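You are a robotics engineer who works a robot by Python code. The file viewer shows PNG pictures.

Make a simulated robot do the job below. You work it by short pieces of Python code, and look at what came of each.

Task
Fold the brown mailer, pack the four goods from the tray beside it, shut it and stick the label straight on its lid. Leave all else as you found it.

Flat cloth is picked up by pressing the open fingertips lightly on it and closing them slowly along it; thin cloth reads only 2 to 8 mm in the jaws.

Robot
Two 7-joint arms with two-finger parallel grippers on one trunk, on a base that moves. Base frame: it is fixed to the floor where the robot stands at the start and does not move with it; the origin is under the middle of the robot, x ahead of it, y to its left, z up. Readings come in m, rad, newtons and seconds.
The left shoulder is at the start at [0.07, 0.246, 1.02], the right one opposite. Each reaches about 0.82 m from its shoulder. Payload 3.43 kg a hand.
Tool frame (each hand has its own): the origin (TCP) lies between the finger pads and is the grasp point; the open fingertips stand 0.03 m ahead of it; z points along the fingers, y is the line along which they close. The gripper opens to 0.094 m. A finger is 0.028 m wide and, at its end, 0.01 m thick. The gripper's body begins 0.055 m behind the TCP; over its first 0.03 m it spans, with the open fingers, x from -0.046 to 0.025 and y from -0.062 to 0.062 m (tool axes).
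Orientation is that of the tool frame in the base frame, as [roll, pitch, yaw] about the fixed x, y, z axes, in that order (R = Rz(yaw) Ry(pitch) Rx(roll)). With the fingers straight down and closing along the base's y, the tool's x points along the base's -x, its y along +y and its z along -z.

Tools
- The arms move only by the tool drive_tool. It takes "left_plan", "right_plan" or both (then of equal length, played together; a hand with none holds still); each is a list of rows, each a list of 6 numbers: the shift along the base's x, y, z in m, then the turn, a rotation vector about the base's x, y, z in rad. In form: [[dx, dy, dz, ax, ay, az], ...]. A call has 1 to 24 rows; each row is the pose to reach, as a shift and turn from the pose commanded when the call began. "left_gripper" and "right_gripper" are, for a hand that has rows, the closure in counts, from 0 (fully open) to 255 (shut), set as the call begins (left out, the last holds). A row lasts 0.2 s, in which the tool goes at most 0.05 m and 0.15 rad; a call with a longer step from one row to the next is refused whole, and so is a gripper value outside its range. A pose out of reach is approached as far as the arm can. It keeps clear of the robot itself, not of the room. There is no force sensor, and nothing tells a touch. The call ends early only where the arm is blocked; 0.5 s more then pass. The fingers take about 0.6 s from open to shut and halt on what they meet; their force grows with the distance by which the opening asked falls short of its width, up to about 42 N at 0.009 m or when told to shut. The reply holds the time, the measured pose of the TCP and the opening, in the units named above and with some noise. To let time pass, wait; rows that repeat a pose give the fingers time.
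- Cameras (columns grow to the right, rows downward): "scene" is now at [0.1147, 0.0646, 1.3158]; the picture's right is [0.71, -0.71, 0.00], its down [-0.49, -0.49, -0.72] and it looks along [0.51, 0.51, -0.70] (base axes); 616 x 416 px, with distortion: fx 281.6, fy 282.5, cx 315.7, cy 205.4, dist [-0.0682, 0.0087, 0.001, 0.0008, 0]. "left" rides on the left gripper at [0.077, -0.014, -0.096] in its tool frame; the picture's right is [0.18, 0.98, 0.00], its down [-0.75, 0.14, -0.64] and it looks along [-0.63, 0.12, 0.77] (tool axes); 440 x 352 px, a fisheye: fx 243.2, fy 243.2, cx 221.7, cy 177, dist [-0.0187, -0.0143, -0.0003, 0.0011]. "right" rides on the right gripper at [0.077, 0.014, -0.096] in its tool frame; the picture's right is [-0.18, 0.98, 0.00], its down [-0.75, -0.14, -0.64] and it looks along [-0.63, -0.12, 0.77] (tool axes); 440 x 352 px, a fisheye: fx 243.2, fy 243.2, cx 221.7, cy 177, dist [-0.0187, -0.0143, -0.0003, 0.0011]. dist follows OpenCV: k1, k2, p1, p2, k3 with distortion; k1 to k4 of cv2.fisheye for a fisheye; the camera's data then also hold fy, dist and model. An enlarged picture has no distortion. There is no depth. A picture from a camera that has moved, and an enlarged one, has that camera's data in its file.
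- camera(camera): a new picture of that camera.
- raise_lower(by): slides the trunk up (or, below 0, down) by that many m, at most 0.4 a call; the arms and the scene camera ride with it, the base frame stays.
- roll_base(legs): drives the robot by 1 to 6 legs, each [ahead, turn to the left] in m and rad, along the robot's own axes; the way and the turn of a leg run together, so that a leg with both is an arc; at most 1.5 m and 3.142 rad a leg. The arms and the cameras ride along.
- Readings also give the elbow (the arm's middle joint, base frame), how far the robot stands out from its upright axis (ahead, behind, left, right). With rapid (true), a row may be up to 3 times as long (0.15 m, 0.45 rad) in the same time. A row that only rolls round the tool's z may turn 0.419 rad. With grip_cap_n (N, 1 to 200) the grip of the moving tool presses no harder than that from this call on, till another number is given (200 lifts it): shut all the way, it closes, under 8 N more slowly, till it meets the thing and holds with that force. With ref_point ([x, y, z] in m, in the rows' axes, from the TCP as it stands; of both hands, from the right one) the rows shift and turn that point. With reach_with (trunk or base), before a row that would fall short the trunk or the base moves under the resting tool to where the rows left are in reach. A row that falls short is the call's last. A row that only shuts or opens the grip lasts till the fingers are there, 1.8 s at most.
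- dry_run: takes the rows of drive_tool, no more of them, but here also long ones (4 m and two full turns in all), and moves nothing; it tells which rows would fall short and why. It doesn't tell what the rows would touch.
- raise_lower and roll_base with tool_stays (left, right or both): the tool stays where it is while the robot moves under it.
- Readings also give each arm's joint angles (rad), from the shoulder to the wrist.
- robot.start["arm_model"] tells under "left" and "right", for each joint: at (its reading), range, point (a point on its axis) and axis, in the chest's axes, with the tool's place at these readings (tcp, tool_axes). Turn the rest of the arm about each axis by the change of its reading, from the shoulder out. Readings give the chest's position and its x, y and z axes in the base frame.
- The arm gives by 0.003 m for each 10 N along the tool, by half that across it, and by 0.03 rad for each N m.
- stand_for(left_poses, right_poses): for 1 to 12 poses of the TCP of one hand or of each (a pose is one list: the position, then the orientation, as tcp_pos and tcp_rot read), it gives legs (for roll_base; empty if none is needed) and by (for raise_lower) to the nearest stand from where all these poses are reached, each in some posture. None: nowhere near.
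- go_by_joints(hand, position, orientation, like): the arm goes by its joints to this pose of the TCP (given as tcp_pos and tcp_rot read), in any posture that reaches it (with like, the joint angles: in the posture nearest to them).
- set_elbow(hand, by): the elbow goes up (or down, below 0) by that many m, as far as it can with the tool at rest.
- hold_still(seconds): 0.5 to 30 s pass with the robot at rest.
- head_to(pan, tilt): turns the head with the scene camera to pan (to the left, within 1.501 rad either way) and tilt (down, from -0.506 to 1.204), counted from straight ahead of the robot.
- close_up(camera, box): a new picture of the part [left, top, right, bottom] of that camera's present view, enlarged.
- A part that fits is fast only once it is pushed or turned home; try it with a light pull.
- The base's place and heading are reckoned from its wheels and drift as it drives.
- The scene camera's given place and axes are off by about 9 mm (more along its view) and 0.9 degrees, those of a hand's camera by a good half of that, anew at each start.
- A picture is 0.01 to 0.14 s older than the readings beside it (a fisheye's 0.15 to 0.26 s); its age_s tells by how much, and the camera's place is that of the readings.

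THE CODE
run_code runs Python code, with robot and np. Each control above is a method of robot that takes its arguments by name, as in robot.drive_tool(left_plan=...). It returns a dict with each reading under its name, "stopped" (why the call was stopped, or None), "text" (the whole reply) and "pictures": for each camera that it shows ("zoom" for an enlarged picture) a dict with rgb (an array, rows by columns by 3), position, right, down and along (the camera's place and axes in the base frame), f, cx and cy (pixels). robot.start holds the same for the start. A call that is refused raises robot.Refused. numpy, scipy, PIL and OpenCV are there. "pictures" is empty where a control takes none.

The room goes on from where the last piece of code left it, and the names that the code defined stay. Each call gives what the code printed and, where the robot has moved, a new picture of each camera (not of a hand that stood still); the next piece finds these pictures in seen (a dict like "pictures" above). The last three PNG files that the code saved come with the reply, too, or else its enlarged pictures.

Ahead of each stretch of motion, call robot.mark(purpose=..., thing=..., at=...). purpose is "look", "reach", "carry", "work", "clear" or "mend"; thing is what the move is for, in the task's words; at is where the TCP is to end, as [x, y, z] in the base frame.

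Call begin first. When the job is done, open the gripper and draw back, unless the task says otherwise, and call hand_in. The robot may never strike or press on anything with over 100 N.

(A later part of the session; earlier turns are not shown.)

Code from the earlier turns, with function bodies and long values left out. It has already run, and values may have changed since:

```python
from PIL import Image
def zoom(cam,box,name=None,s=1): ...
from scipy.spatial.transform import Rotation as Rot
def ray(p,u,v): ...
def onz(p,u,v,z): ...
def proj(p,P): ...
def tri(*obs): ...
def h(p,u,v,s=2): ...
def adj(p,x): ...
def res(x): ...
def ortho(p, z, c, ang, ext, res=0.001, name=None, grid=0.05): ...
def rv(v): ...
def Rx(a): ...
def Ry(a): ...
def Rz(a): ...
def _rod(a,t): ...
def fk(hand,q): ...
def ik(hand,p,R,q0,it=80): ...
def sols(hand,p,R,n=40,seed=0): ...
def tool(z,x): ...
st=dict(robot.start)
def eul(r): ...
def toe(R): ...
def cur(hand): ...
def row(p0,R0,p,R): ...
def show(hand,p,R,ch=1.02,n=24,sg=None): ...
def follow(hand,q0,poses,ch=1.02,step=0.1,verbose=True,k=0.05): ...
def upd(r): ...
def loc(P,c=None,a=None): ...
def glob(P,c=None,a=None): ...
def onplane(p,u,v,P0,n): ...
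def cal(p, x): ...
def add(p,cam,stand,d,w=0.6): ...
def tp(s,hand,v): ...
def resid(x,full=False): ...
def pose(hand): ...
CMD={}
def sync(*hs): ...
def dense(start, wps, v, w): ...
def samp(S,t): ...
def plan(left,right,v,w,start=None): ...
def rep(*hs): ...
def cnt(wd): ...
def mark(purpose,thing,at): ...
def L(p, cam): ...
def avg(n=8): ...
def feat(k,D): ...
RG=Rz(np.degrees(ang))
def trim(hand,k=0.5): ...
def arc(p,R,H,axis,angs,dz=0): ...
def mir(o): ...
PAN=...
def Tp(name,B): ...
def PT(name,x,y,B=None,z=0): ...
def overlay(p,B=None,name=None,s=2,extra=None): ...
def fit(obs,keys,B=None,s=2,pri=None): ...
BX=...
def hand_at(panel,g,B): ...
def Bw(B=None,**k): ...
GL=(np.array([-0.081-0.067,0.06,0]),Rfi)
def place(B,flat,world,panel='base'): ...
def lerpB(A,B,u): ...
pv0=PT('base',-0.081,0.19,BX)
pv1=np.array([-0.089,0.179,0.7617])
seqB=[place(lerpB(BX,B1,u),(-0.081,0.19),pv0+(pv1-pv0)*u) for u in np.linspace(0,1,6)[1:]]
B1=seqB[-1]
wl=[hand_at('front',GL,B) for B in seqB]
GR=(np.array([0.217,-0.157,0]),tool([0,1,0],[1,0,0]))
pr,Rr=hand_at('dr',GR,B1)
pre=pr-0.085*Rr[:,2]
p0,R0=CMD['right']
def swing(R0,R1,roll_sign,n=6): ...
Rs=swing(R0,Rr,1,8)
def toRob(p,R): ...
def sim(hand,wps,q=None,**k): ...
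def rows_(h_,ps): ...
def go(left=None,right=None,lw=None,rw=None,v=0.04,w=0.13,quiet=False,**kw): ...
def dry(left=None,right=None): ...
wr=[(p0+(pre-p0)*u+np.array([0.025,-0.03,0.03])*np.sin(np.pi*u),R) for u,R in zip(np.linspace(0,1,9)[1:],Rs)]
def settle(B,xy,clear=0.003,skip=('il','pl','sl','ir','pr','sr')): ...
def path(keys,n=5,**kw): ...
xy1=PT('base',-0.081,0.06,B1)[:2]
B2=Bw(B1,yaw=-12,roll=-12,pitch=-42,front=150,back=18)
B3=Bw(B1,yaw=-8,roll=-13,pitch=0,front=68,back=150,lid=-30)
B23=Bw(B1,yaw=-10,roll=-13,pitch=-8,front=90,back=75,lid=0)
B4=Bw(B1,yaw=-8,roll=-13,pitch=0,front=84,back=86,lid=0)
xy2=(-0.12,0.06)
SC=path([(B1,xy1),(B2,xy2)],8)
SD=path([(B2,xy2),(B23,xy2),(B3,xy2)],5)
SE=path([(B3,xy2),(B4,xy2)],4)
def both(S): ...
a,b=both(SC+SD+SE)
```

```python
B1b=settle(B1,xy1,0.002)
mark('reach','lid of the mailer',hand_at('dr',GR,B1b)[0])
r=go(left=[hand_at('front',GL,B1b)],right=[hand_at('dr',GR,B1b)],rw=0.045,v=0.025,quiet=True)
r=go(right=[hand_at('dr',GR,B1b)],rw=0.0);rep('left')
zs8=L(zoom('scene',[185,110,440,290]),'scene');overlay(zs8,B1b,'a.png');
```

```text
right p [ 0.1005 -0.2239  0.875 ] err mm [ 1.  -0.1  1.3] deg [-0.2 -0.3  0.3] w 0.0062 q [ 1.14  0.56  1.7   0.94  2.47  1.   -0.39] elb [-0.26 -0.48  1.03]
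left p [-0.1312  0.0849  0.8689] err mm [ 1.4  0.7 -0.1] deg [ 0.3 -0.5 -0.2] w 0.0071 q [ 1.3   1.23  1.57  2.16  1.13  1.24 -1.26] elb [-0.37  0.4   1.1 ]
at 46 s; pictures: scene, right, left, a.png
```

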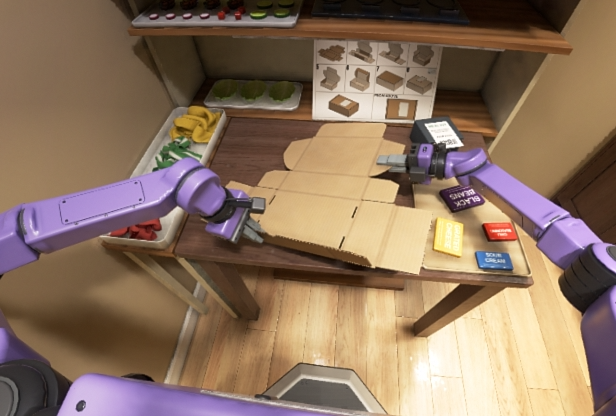

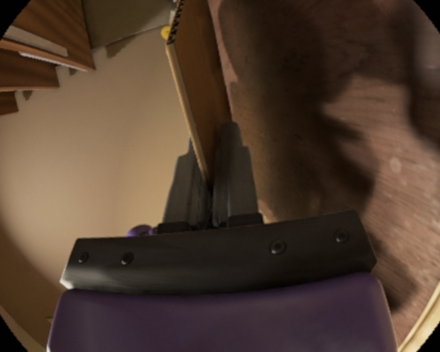

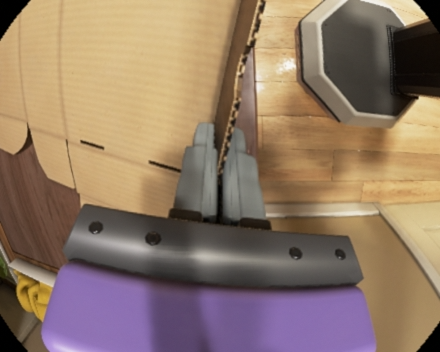

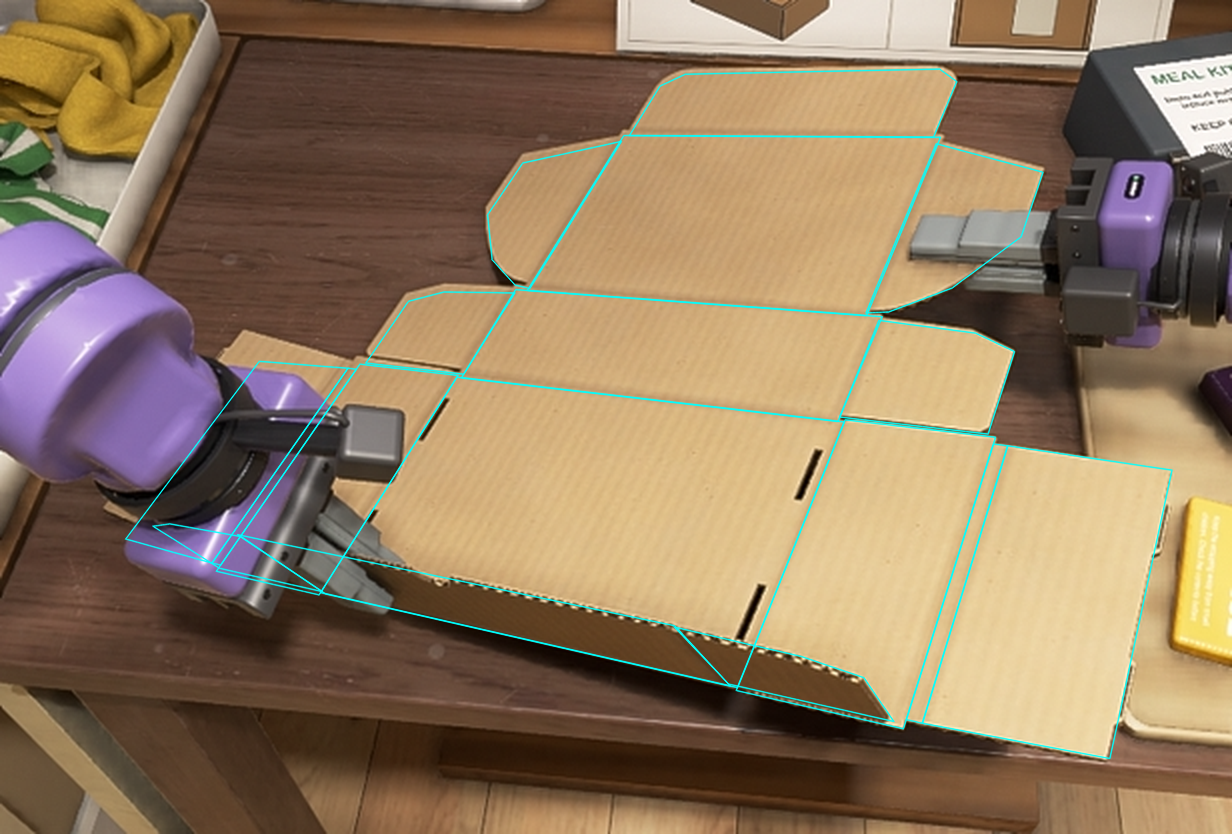

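```python
a,b=both(SC)
mark('work','front wall of the mailer',a[-1][0])
r=go(left=a,right=b,w=0.1,v=0.025)
zs9=L(zoom('scene',[185,70,440,290]),'scene');overlay(zs9,SC[-1],'a.png');
overlay(L(robot.camera(camera='left')['pictures']['left'],'left'),SC[-1],'b.png');
```

```text
left p [-0.0964  0.0686  0.8539] err mm [ 0.6 -0.1  0.8] deg [-1.1 -0.8 -0.3] w 0.0075 q [ 1.42  0.81  1.46  1.65  1.25  1.79 -1.57] elb [-0.27  0.33  1.1 ]
right p [ 0.0331 -0.1414  1.0565] err mm [ 3.2 -0.6 -0.7] deg [-1.1 -0.8 -0.1] w 0.0064 q [ 1.28  0.73  1.86  1.53  2.25  0.79 -0.85] elb [-0.27 -0.53  1.08]
at 51 s; pictures: scene, right, left, a.png, b.png
```

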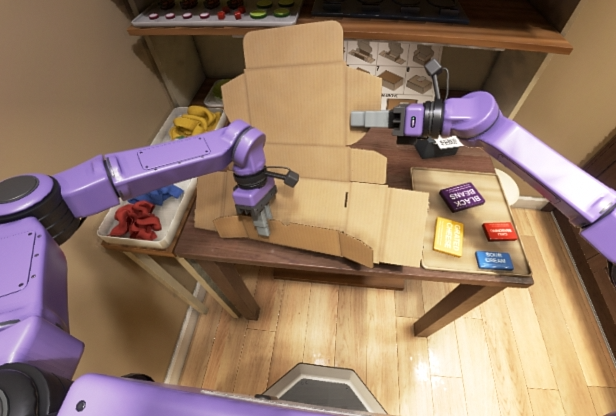

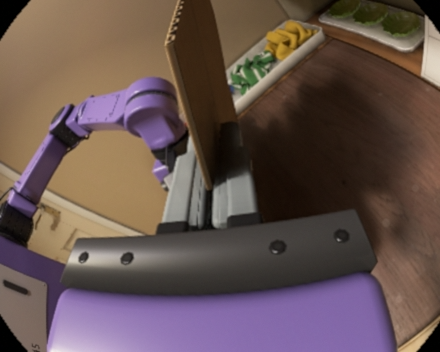

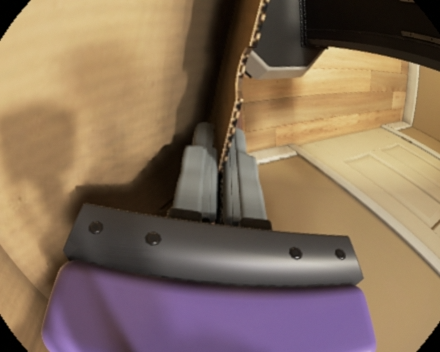

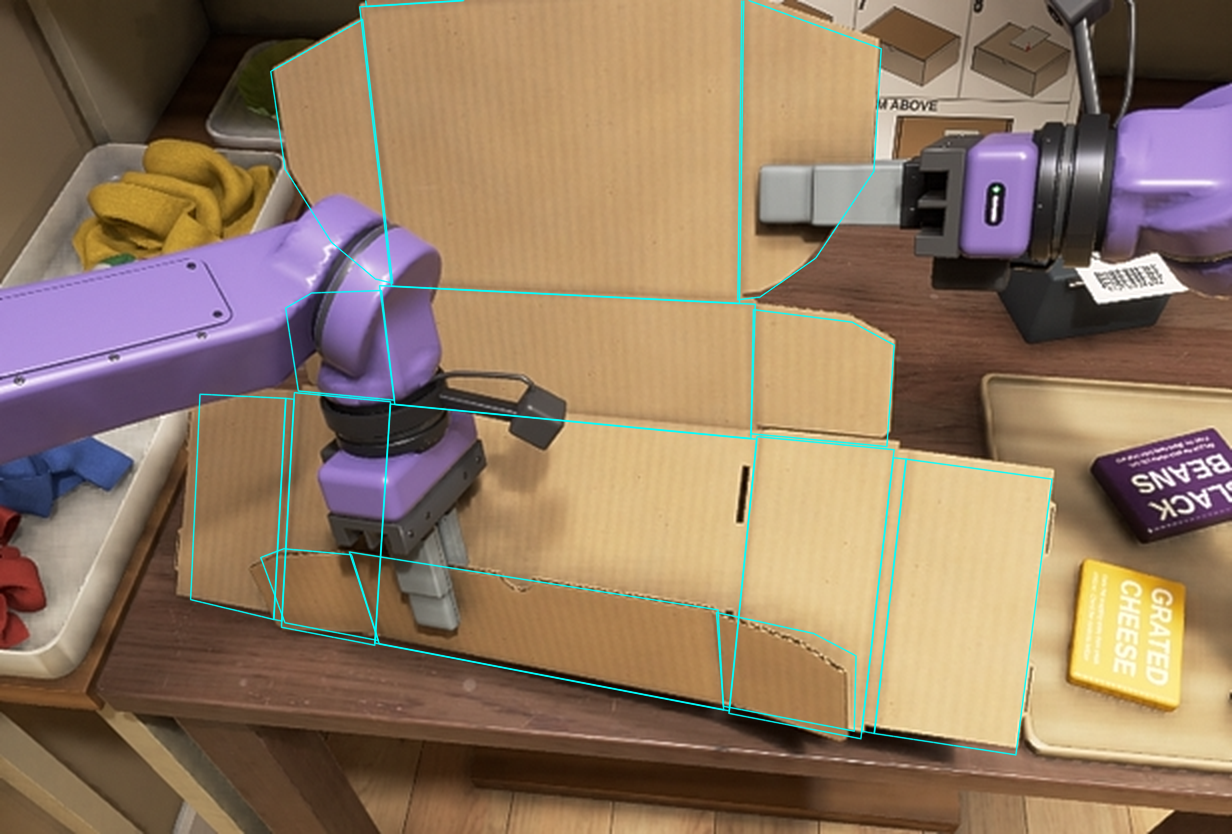

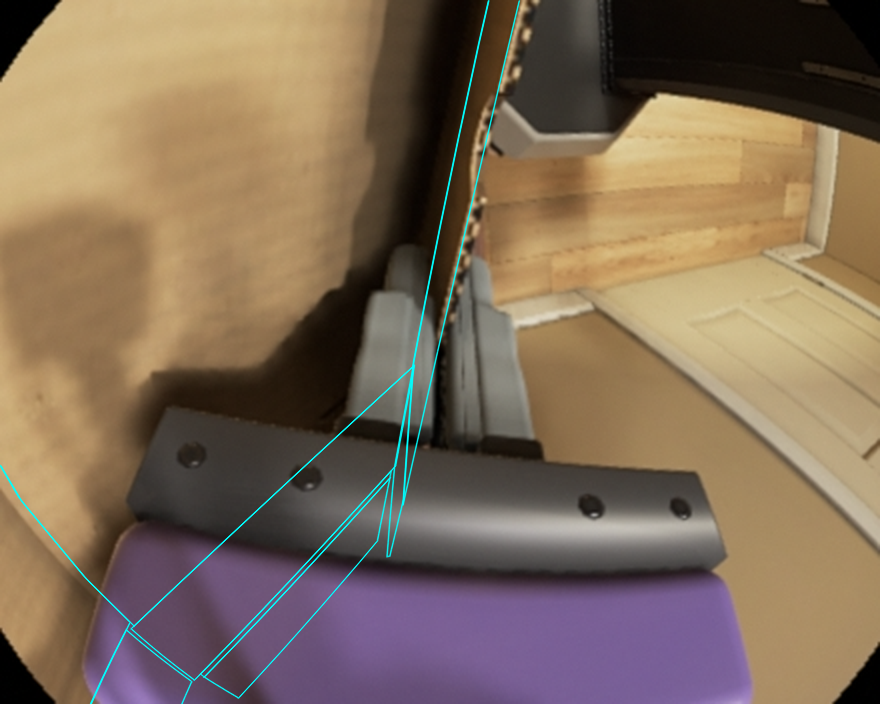

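```python
a,b=both(SD)
mark('work','back wall of the mailer',b[-1][0])
r=go(left=a,right=b,w=0.1,v=0.025)
zs9=L(zoom('scene',[165,70,440,290]),'scene');overlay(zs9,SD[-1],'a.png');
overlay(L(robot.camera(camera='left')['pictures']['left'],'left'),SD[-1],'b.png');
```

```text
left p [-0.1435  0.0791  0.8529] err mm [-0.5  1.8 -2.1] deg [ 1.1  0.6 -1.1] w 0.0073 q [ 1.26  1.26  1.5   2.32  0.71  1.18 -0.82] elb [-0.38  0.41  1.1 ]
right p [-0.0779 -0.1392  0.9342] err mm [ 3.9 -0.6  3.9] deg [ 0.7 -1.6 -0.2] w 0.0064 q [ 0.78  0.87  2.04  1.85  2.13  0.68 -2.04] elb [-0.34 -0.56  1.  ]
at 54 s; pictures: scene, right, left, a.png, b.png
```

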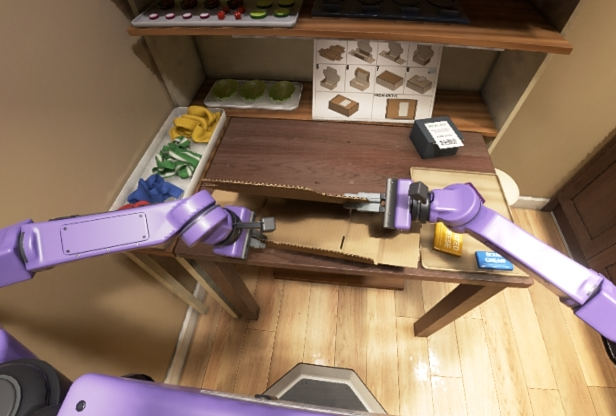

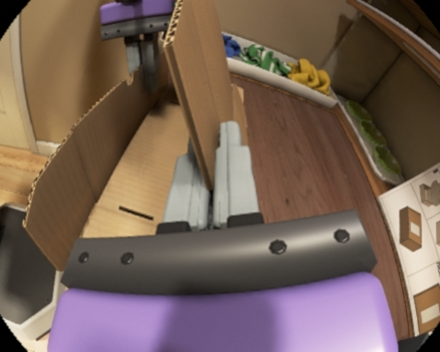

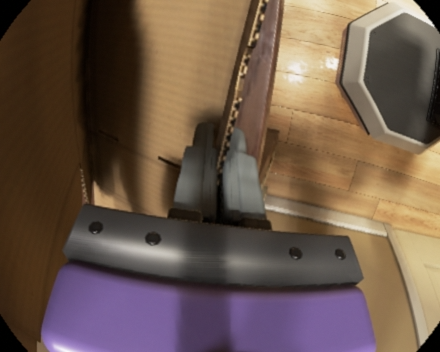

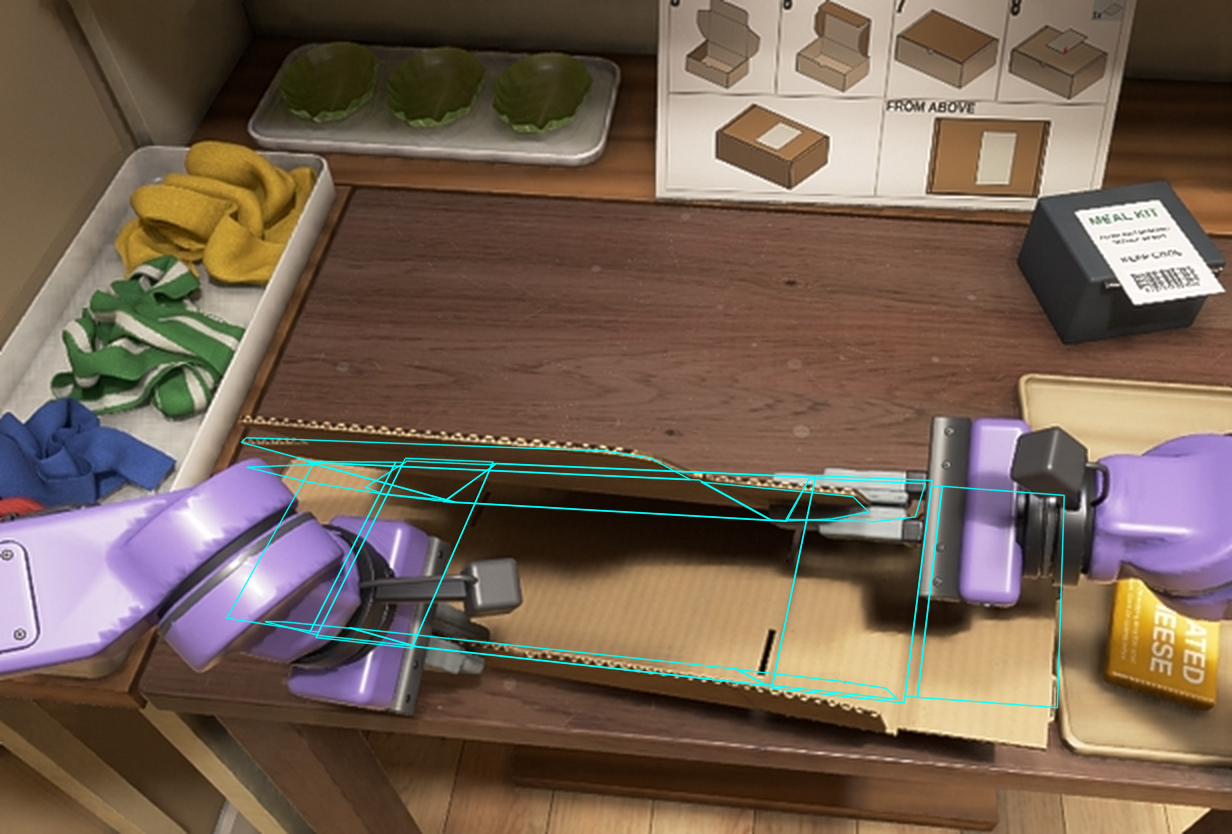

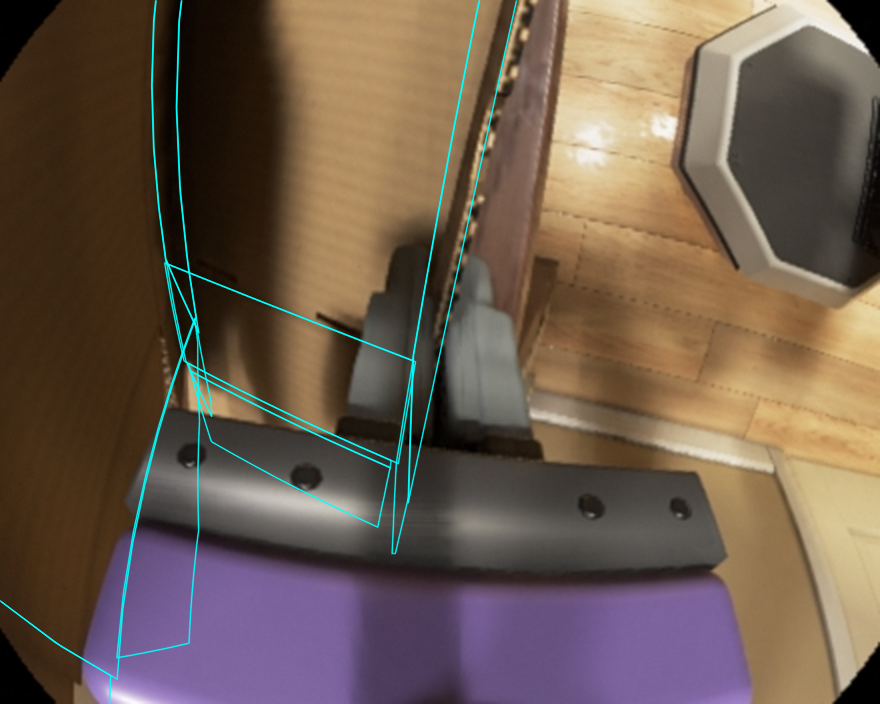

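```python
def bright(p,name,g=0.55,s=2):
    im=(255*(p['rgb']/255.)**g).astype(np.uint8);Image.fromarray(im).resize((im.shape[1]*s,im.shape[0]*s),Image.LANCZOS).save(name)
zl9=L(zoom('left',[20,60,240,250]),'left');bright(zl9,'a.png')
zr9=L(zoom('right',[10,30,260,280]),'right');bright(zr9,'b.png')
zs9b=L(zoom('scene',[230,170,430,280]),'scene');bright(zs9b,'c.png',0.7)
```

```text
at 54 s; pictures: a.png, b.png, c.png
```

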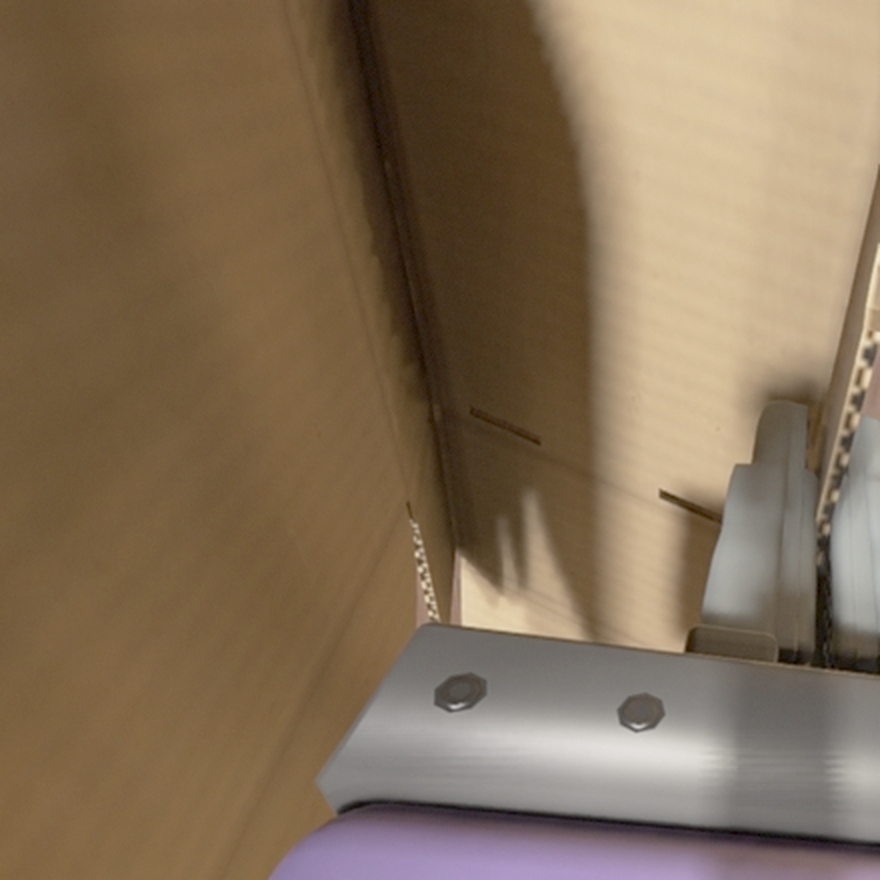

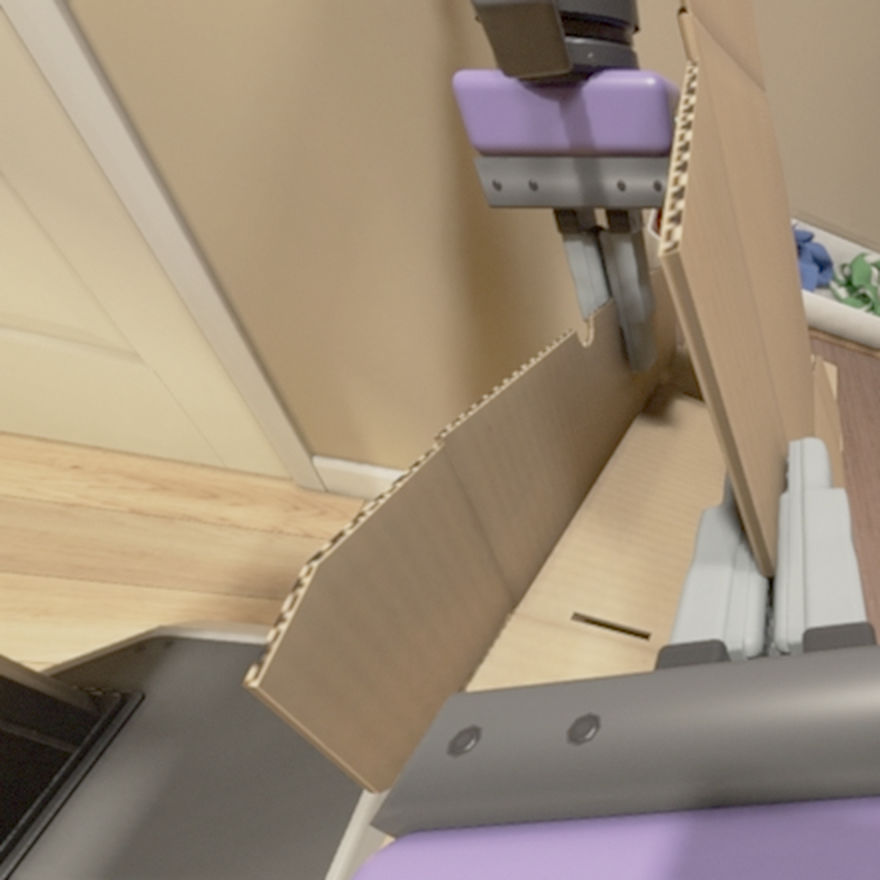

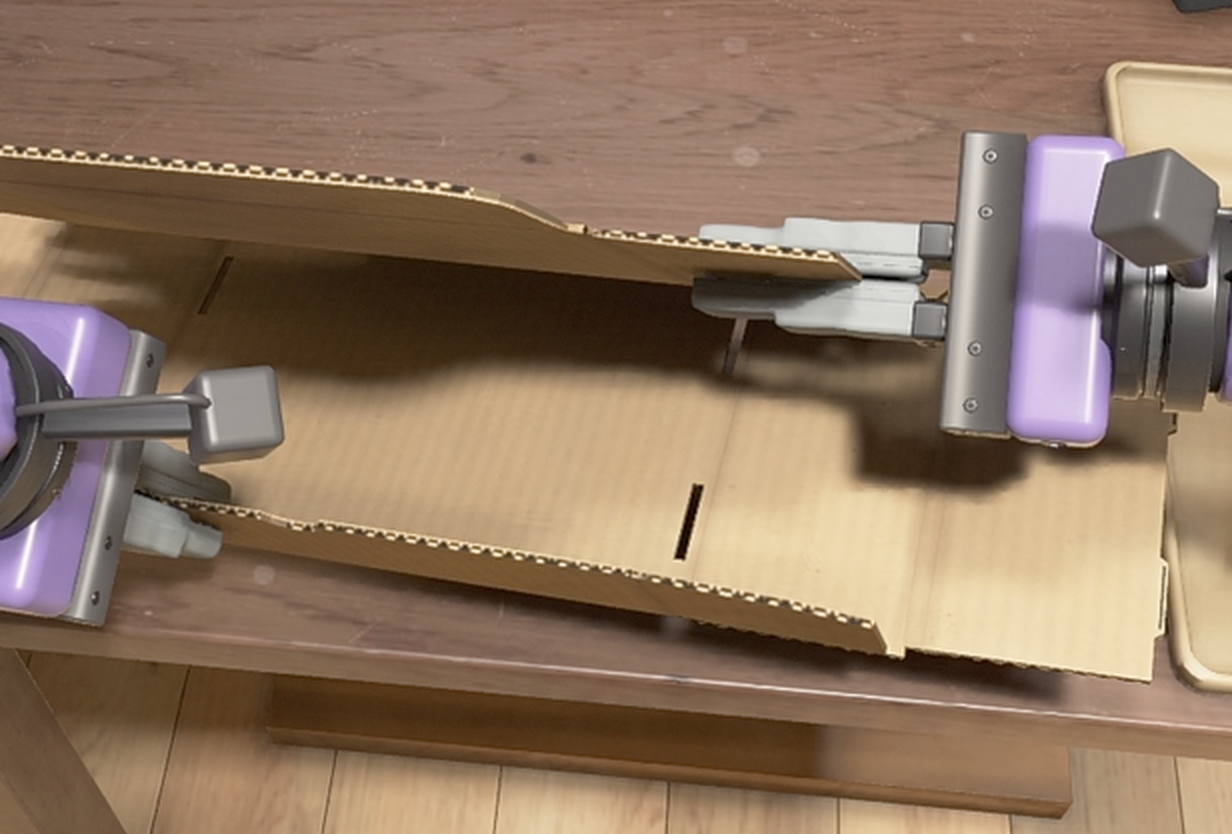

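```python
obs=[(zs9b,'base',-.043,-.119,689,522),(zs9b,'ir',-.075,-.2854,1150,681),(zs9b,'sr',-.0825,-.203,903,658),(zs9b,'efr',-.141,-.199,870,622),(zs9b,'front',-.158,-.1225,637,572),
(zs9b,'dr',.2855,-.1827,833,254),(zs9b,'dr',.229,-.1827,858,279),(zs9b,'lid',.3175,-.1135,580,229),(zs9b,'base',.026,.119,203,312),(zs9b,'base',.026,-.119,727,374),
(zl9,'base',.043,.119,506,426),(zl9,'base',-.026,.119,660,493),(zl9,'lid',.159,.1125,408,503),
(zr9,'base',-.043,-.119,611,626),(zr9,'efr',-.141,-.199,246,682),(zr9,'front',-.158,-.1225,437,440),(zr9,'dr',.2855,-.1827,667,252),(zr9,'lid',.3175,-.1135,683,12),(zr9,'front',-.158,-.0102,577,327)]
Bf=fit(obs,['x','y','z','yaw','roll','pitch','front','back','lid','dr','efr','sr'],SD[-1])
print({k:round(float(v),3) for k,v in SD[-1].items()})
for pan,hand in(('front','left'),('dr','right')):
    R,t=Tp(pan,Bf);p,Q=pose(hand);g=GL if hand=='left' else GR
    print(hand,R.T@(p-t),np.degrees(Rot.from_matrix(R.T@Q@g[1].T).as_rotvec()))
```

```text
{'x': -0.0554, 'y': -0.0076, 'z': 0.8022, 'yaw': -9.6, 'roll': -11.2, 'pitch': 1.1, 'front': 70.5, 'back': 134.3, 'lid': -10.8, 'dr': -1.3, 'efr': -1.7, 'sr': -3.1} res [0.6 0.4 1.3 1.8 2.8 2.8 1.1 1.2 1.4 0.2 0.4 1.1 2.5 1.8 0.9 1.7 1.1 1.9 1. ]
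{'x': -0.048, 'y': -0.009, 'z': 0.808, 'yaw': -8.0, 'pitch': 0.0, 'roll': -13.0, 'front': 68.0, 'back': 150.0, 'lid': -30.0, 'tuck': 0.0, 'ebl': 0.0, 'efl': 0.0, 'dl': 0.0, 'sl': 0.0, 'pl': 0.0, 'il': 0.0, 'ebr': 0.0, 'efr': 0.0, 'dr': 0.0, 'sr': 0.0, 'pr': 0.0, 'ir': 0.0}
left [-0.1462  0.0596  0.0004] [-0.9242 -2.9097 -0.5664]
right [ 0.2146 -0.1566 -0.0016] [0.1154 0.6628 0.2124]
at 54 s; pictures: none, as the robot has not moved
```

```python
B5=Bw(B3,pitch=22,front=45,back=150,lid=-8)
xy3=(-0.08,0.06)
SF=path([(B3,xy2),(B5,xy3)],6)
a,b=both(SF)
print(a[-1][0],b[-1][0]);sim('left',a[1::2]);sim('right',b[1::2]);
if dry(left=a,right=b):
    mark('work','back wall of the mailer',b[-1][0])
    r=go(left=a,right=b,w=0.08,v=0.012)
    zs9=L(zoom('scene',[165,70,440,290]),'scene');overlay(zs9,SF[-1],'a.png');
    overlay(L(robot.camera(camera='left')['pictures']['left'],'left'),SF[-1],'b.png');
    overlay(L(robot.camera(camera='right')['pictures']['right'],'right'),SF[-1],'c.png');
```

```text
[-0.104   0.0774  0.9129] [-0.0354 -0.1482  0.9513]
   [ 1.32  1.26  1.52  2.31  0.77  1.19 -0.82] [ 0.18  0.51 -0.03] err 0.000 jump 0.03
   [ 1.37  1.25  1.54  2.29  0.82  1.22 -0.86] [ 0.19  0.51 -0.02] err 0.000 jump 0.03
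   [ 1.42  1.23  1.55  2.26  0.87  1.25 -0.9 ] [ 0.19  0.51 -0.02] err 0.000 jump 0.03
   [ 0.83  0.85  2.02  1.8   2.12  0.73 -2.01] [ 0.24 -0.45 -0.13] err 0.000 jump 0.05
   [ 0.86  0.82  2.03  1.74  2.12  0.77 -2.02] [ 0.24 -0.44 -0.13] err 0.000 jump 0.05
   [ 0.89  0.8   2.03  1.69  2.12  0.81 -2.03] [ 0.25 -0.44 -0.13] err 0.000 jump 0.05
every row is in reach
left p [-0.1057  0.0771  0.9099] err mm [-1.7 -0.2 -3. ] deg [ 0.4  0.9 -1.1] w 0.0073 q [ 1.32  1.22  1.64  2.25  0.86  1.29 -0.95] elb [-0.36  0.4   1.11]
right p [-0.0339 -0.1498  0.955 ] err mm [ 1.4 -1.6  3.7] deg [ 0.3 -1.  -0.1] w 0.0067 q [ 0.89  0.81  2.02  1.69  2.15  0.8  -2.07] elb [-0.32 -0.55  1.01]
at 55 s; pictures: scene, right, left, a.png, b.png, c.png
```

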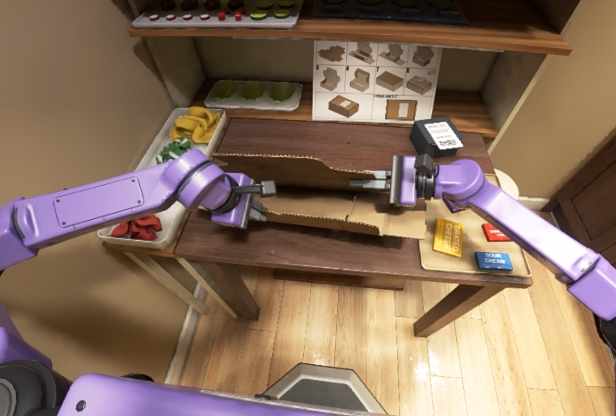

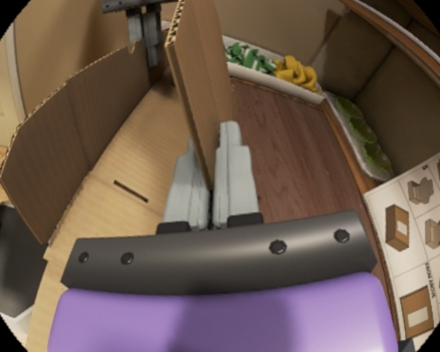

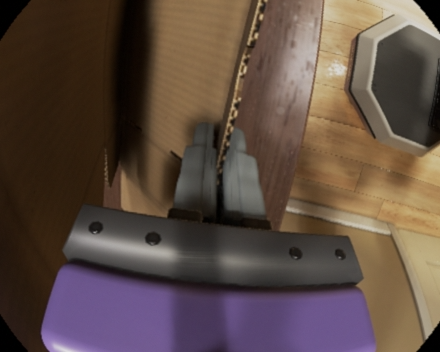

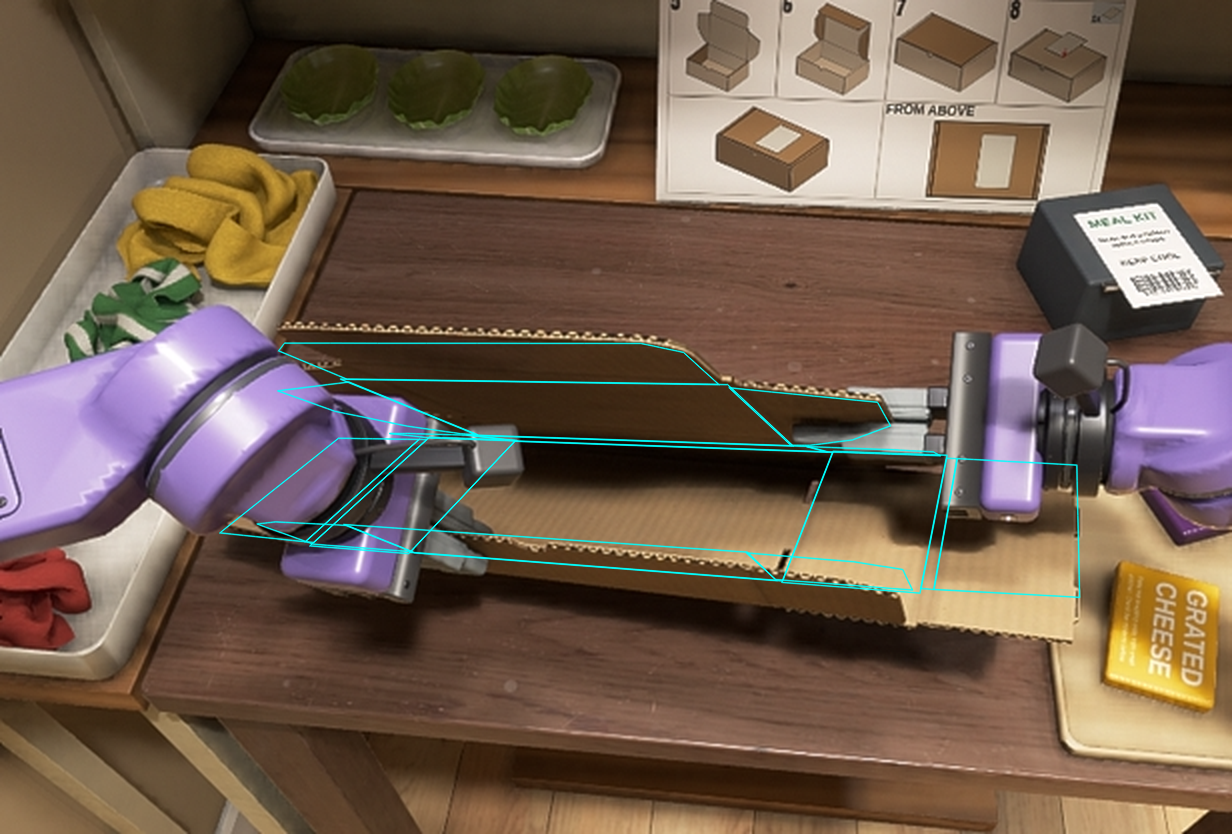

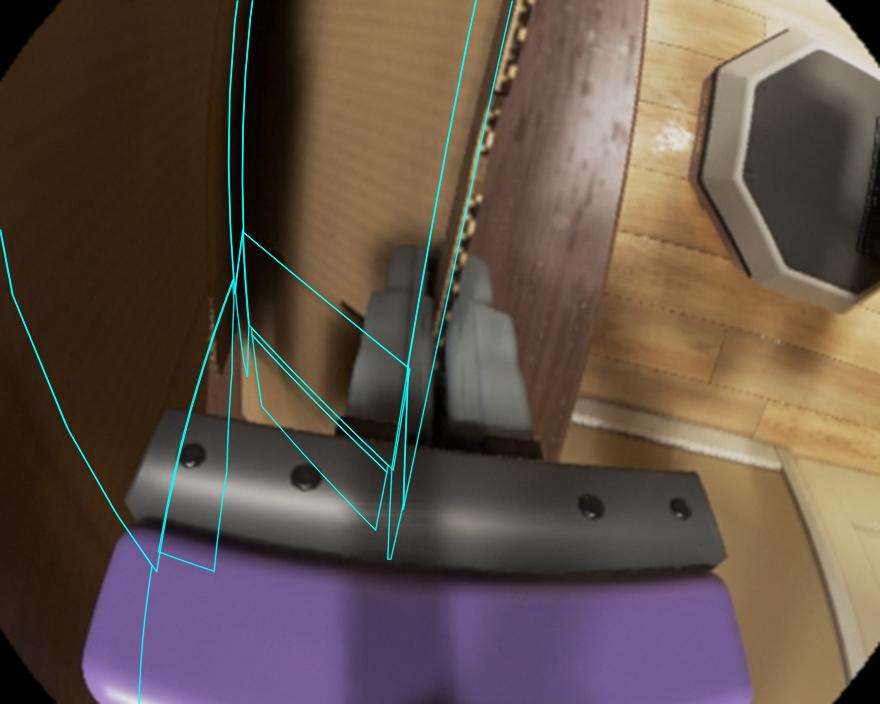

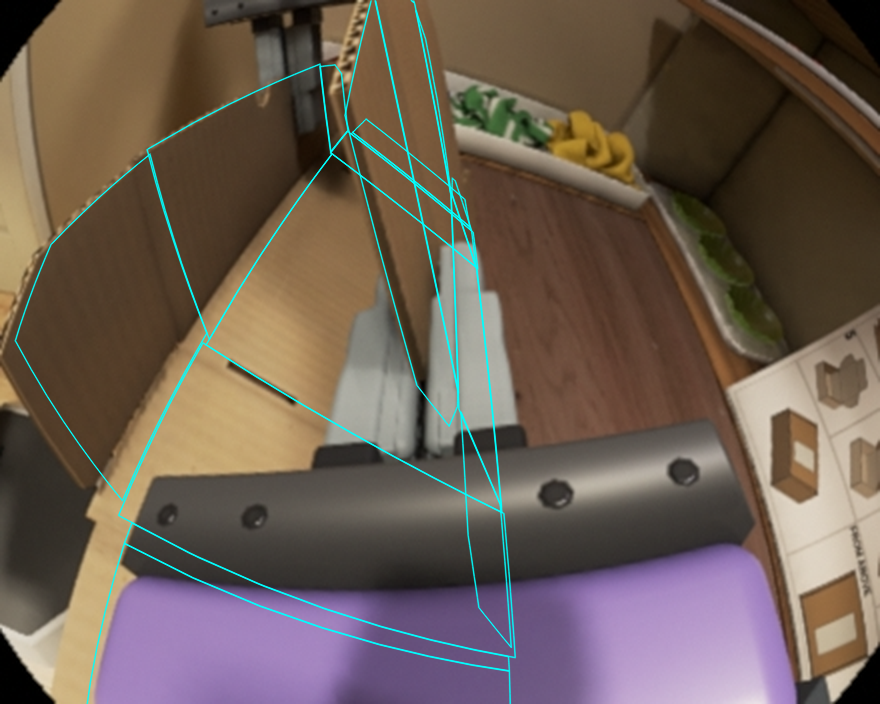

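```python
zl9=L(zoom('left',[40,60,240,230]),'left');bright(zl9,'a.png',0.45)
zr9=L(zoom('right',[0,20,250,280]),'right');bright(zr9,'b.png')
zs9b=L(zoom('scene',[230,140,440,255]),'scene');bright(zs9b,'c.png',0.7)
```

```text
at 55 s; pictures: a.png, b.png, c.png
```

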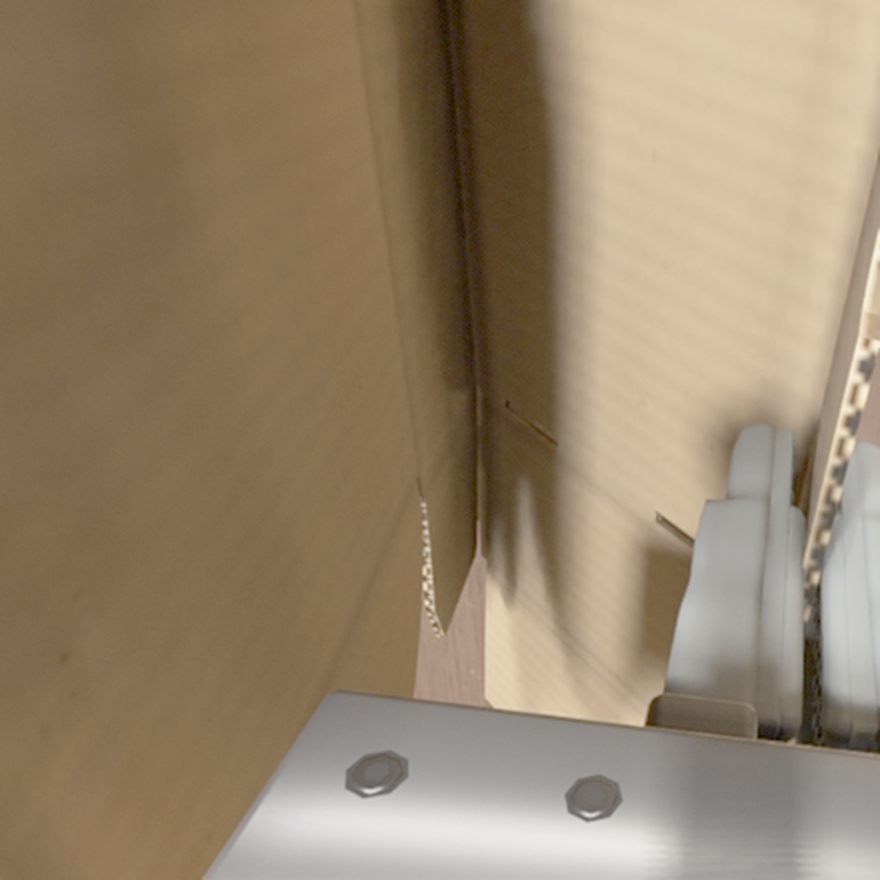

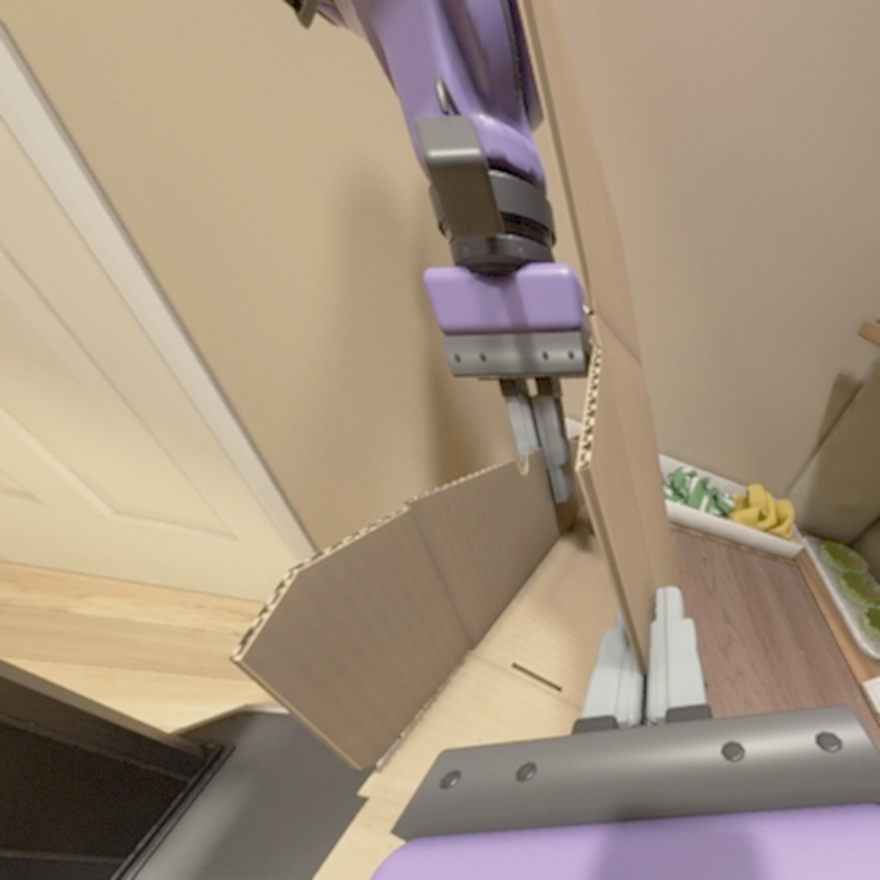

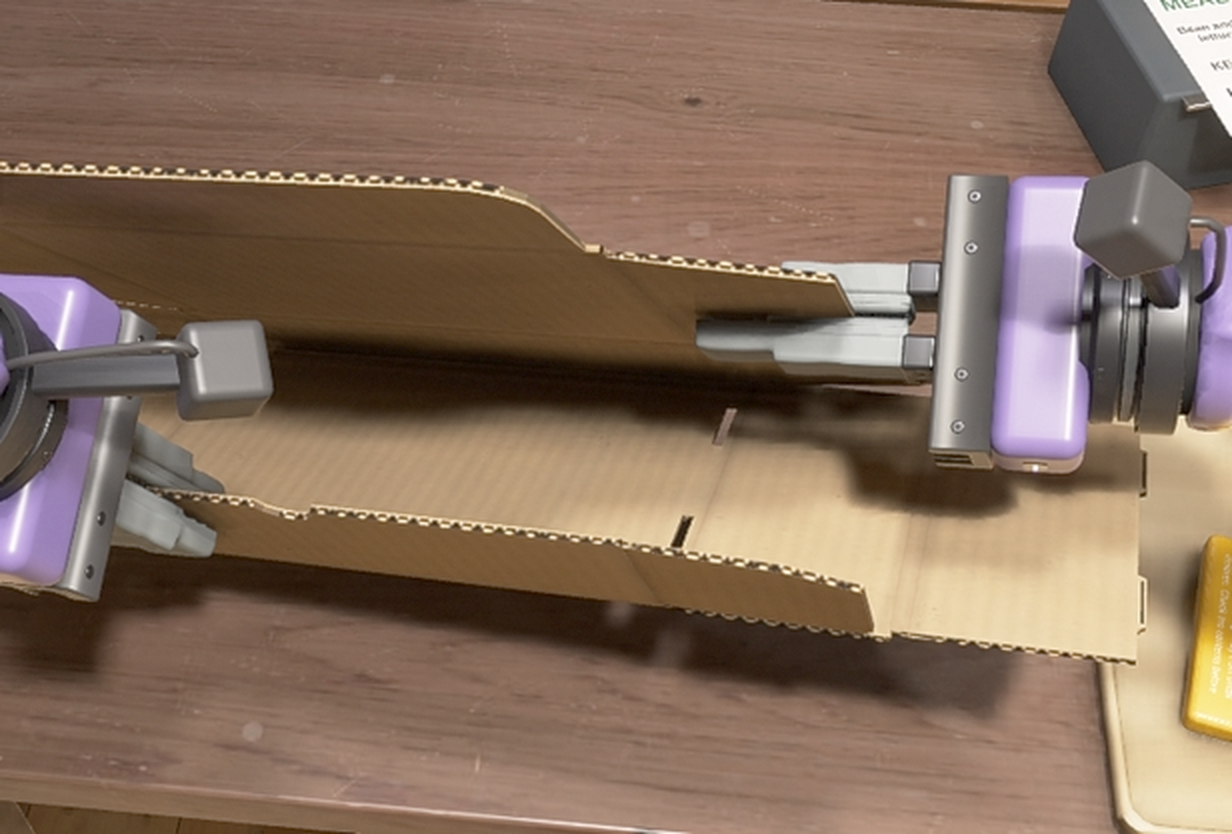

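```python
obs=[(zs9b,'base',.043,-.119,725,427),(zs9b,'base',-.026,-.119,687,517),(zs9b,'ir',-.075,-.2854,1135,661),(zs9b,'sr',-.0825,-.203,890,637),(zs9b,'efr',-.141,-.199,862,587),(zs9b,'front',-.158,-.1225,616,541),
(zs9b,'dr',.2855,-.1827,833,277),(zs9b,'dr',.229,-.1827,851,315),(zs9b,'lid',.3175,-.1135,598,248),
(zl9,'base',.060,.119,506,402),(zl9,'base',-.026,.119,657,515),(zl9,'lid',.159,.1125,419,478),(zl9,'ebl',.141,.199,444,633),(zl9,'ebl',.084,.199,477,552),
(zr9,'base',-.043,-.119,537,677),(zr9,'efr',-.141,-.199,234,657),(zr9,'front',-.158,-.1225,408,502),(zr9,'dr',.2855,-.1827,583,468),(zr9,'lid',.3175,-.1135,593,313),(zr9,'front',-.158,-.0102,517,460)]
Bf=fit(obs,['x','y','z','yaw','roll','pitch','front','back','lid','dr','efr','sr','ebl'],SF[-1])
print({k:round(float(v),3) for k,v in SF[-1].items()})
for pan,hand in(('front','left'),('dr','right')):
    R,t=Tp(pan,Bf);p,Q=pose(hand);g=GL if hand=='left' else GR
    print(hand,R.T@(p-t),np.degrees(Rot.from_matrix(R.T@Q@g[1].T).as_rotvec()))
```

```text
{'x': -0.0223, 'y': -0.0137, 'z': 0.8352, 'yaw': -9.6, 'roll': -11.7, 'pitch': 19.3, 'front': 52.7, 'back': 138.8, 'lid': 1.4, 'dr': -1.2, 'efr': -1.2, 'sr': -1.8, 'ebl': -3.6} res [0.9 0.8 0.3 2.1 0.3 2.  0.8 1.  0.8 0.2 1.1 3.4 3.2 0.8 0.6 1.6 0.5 0.4 0.3 0.4]
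{'x': -0.015, 'y': -0.015, 'z': 0.837, 'yaw': -8.0, 'pitch': 22.0, 'roll': -13.0, 'front': 45.0, 'back': 150.0, 'lid': -8.0, 'tuck': 0.0, 'ebl': 0.0, 'efl': 0.0, 'dl': 0.0, 'sl': 0.0, 'pl': 0.0, 'il': 0.0, 'ebr': 0.0, 'efr': 0.0, 'dr': 0.0, 'sr': 0.0, 'pr': 0.0, 'ir': 0.0}
left [-0.1462  0.0591 -0.0007] [-0.9783 -4.1016 -0.7809]
right [ 0.2146 -0.1575 -0.0011] [ 0.3302 -0.217   0.1998]
at 55 s; pictures: none, as the robot has not moved
```

```python
B4=Bw(B1,yaw=-4,roll=-11,pitch=0,front=84,back=80,lid=0)
xy4=(-0.105,0.06)
SE=path([(B5,xy3),(B4,xy4)],6)
a,b=both(SE)
mark('work','back wall of the mailer',b[-1][0])
r=go(left=a,right=b,w=0.11,v=0.025)
BX=SE[-1]
p,R=CMD['right']
mark('clear','lid of the mailer',p-0.075*R[:,2])
r=go(right=[(p,R)],rw=0.08,quiet=True)
r=go(right=[(p-0.075*R[:,2],R)],v=0.025)
zs10=L(zoom('scene',[165,50,440,290]),'scene');overlay(zs10,BX,'a.png');
overlay(L(robot.camera(camera='right')['pictures']['right'],'right'),BX,'c.png');
```

```text
left p [-0.112   0.0726  0.8525] err mm [-0.9 -0.6 -1.2] deg [-0.3 -0.2  0. ] w 0.0069 q [ 1.31  1.06  1.56  2.05  0.96  1.41 -1.02] elb [-0.32  0.38  1.1 ]
right p [ 0.0664 -0.1405  0.9639] err mm [-0.6 -0.6  2.7] deg [ 0.1 -0.1 -0.2] w 0.0067 q [ 1.13  0.48  1.93  1.07  2.23  1.15 -1.67] elb [-0.25 -0.47  1.04]
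right p [ 0.0614 -0.215   0.9773] err mm [-0.5 -1.6  1.8] deg [ 0.1 -0.2  0.1] w 0.0798 q [ 1.13  0.64  1.96  1.11  2.23  1.3  -1.73] elb [-0.27 -0.51  1.04]
at 59 s; pictures: scene, right, left, a.png, c.png
```

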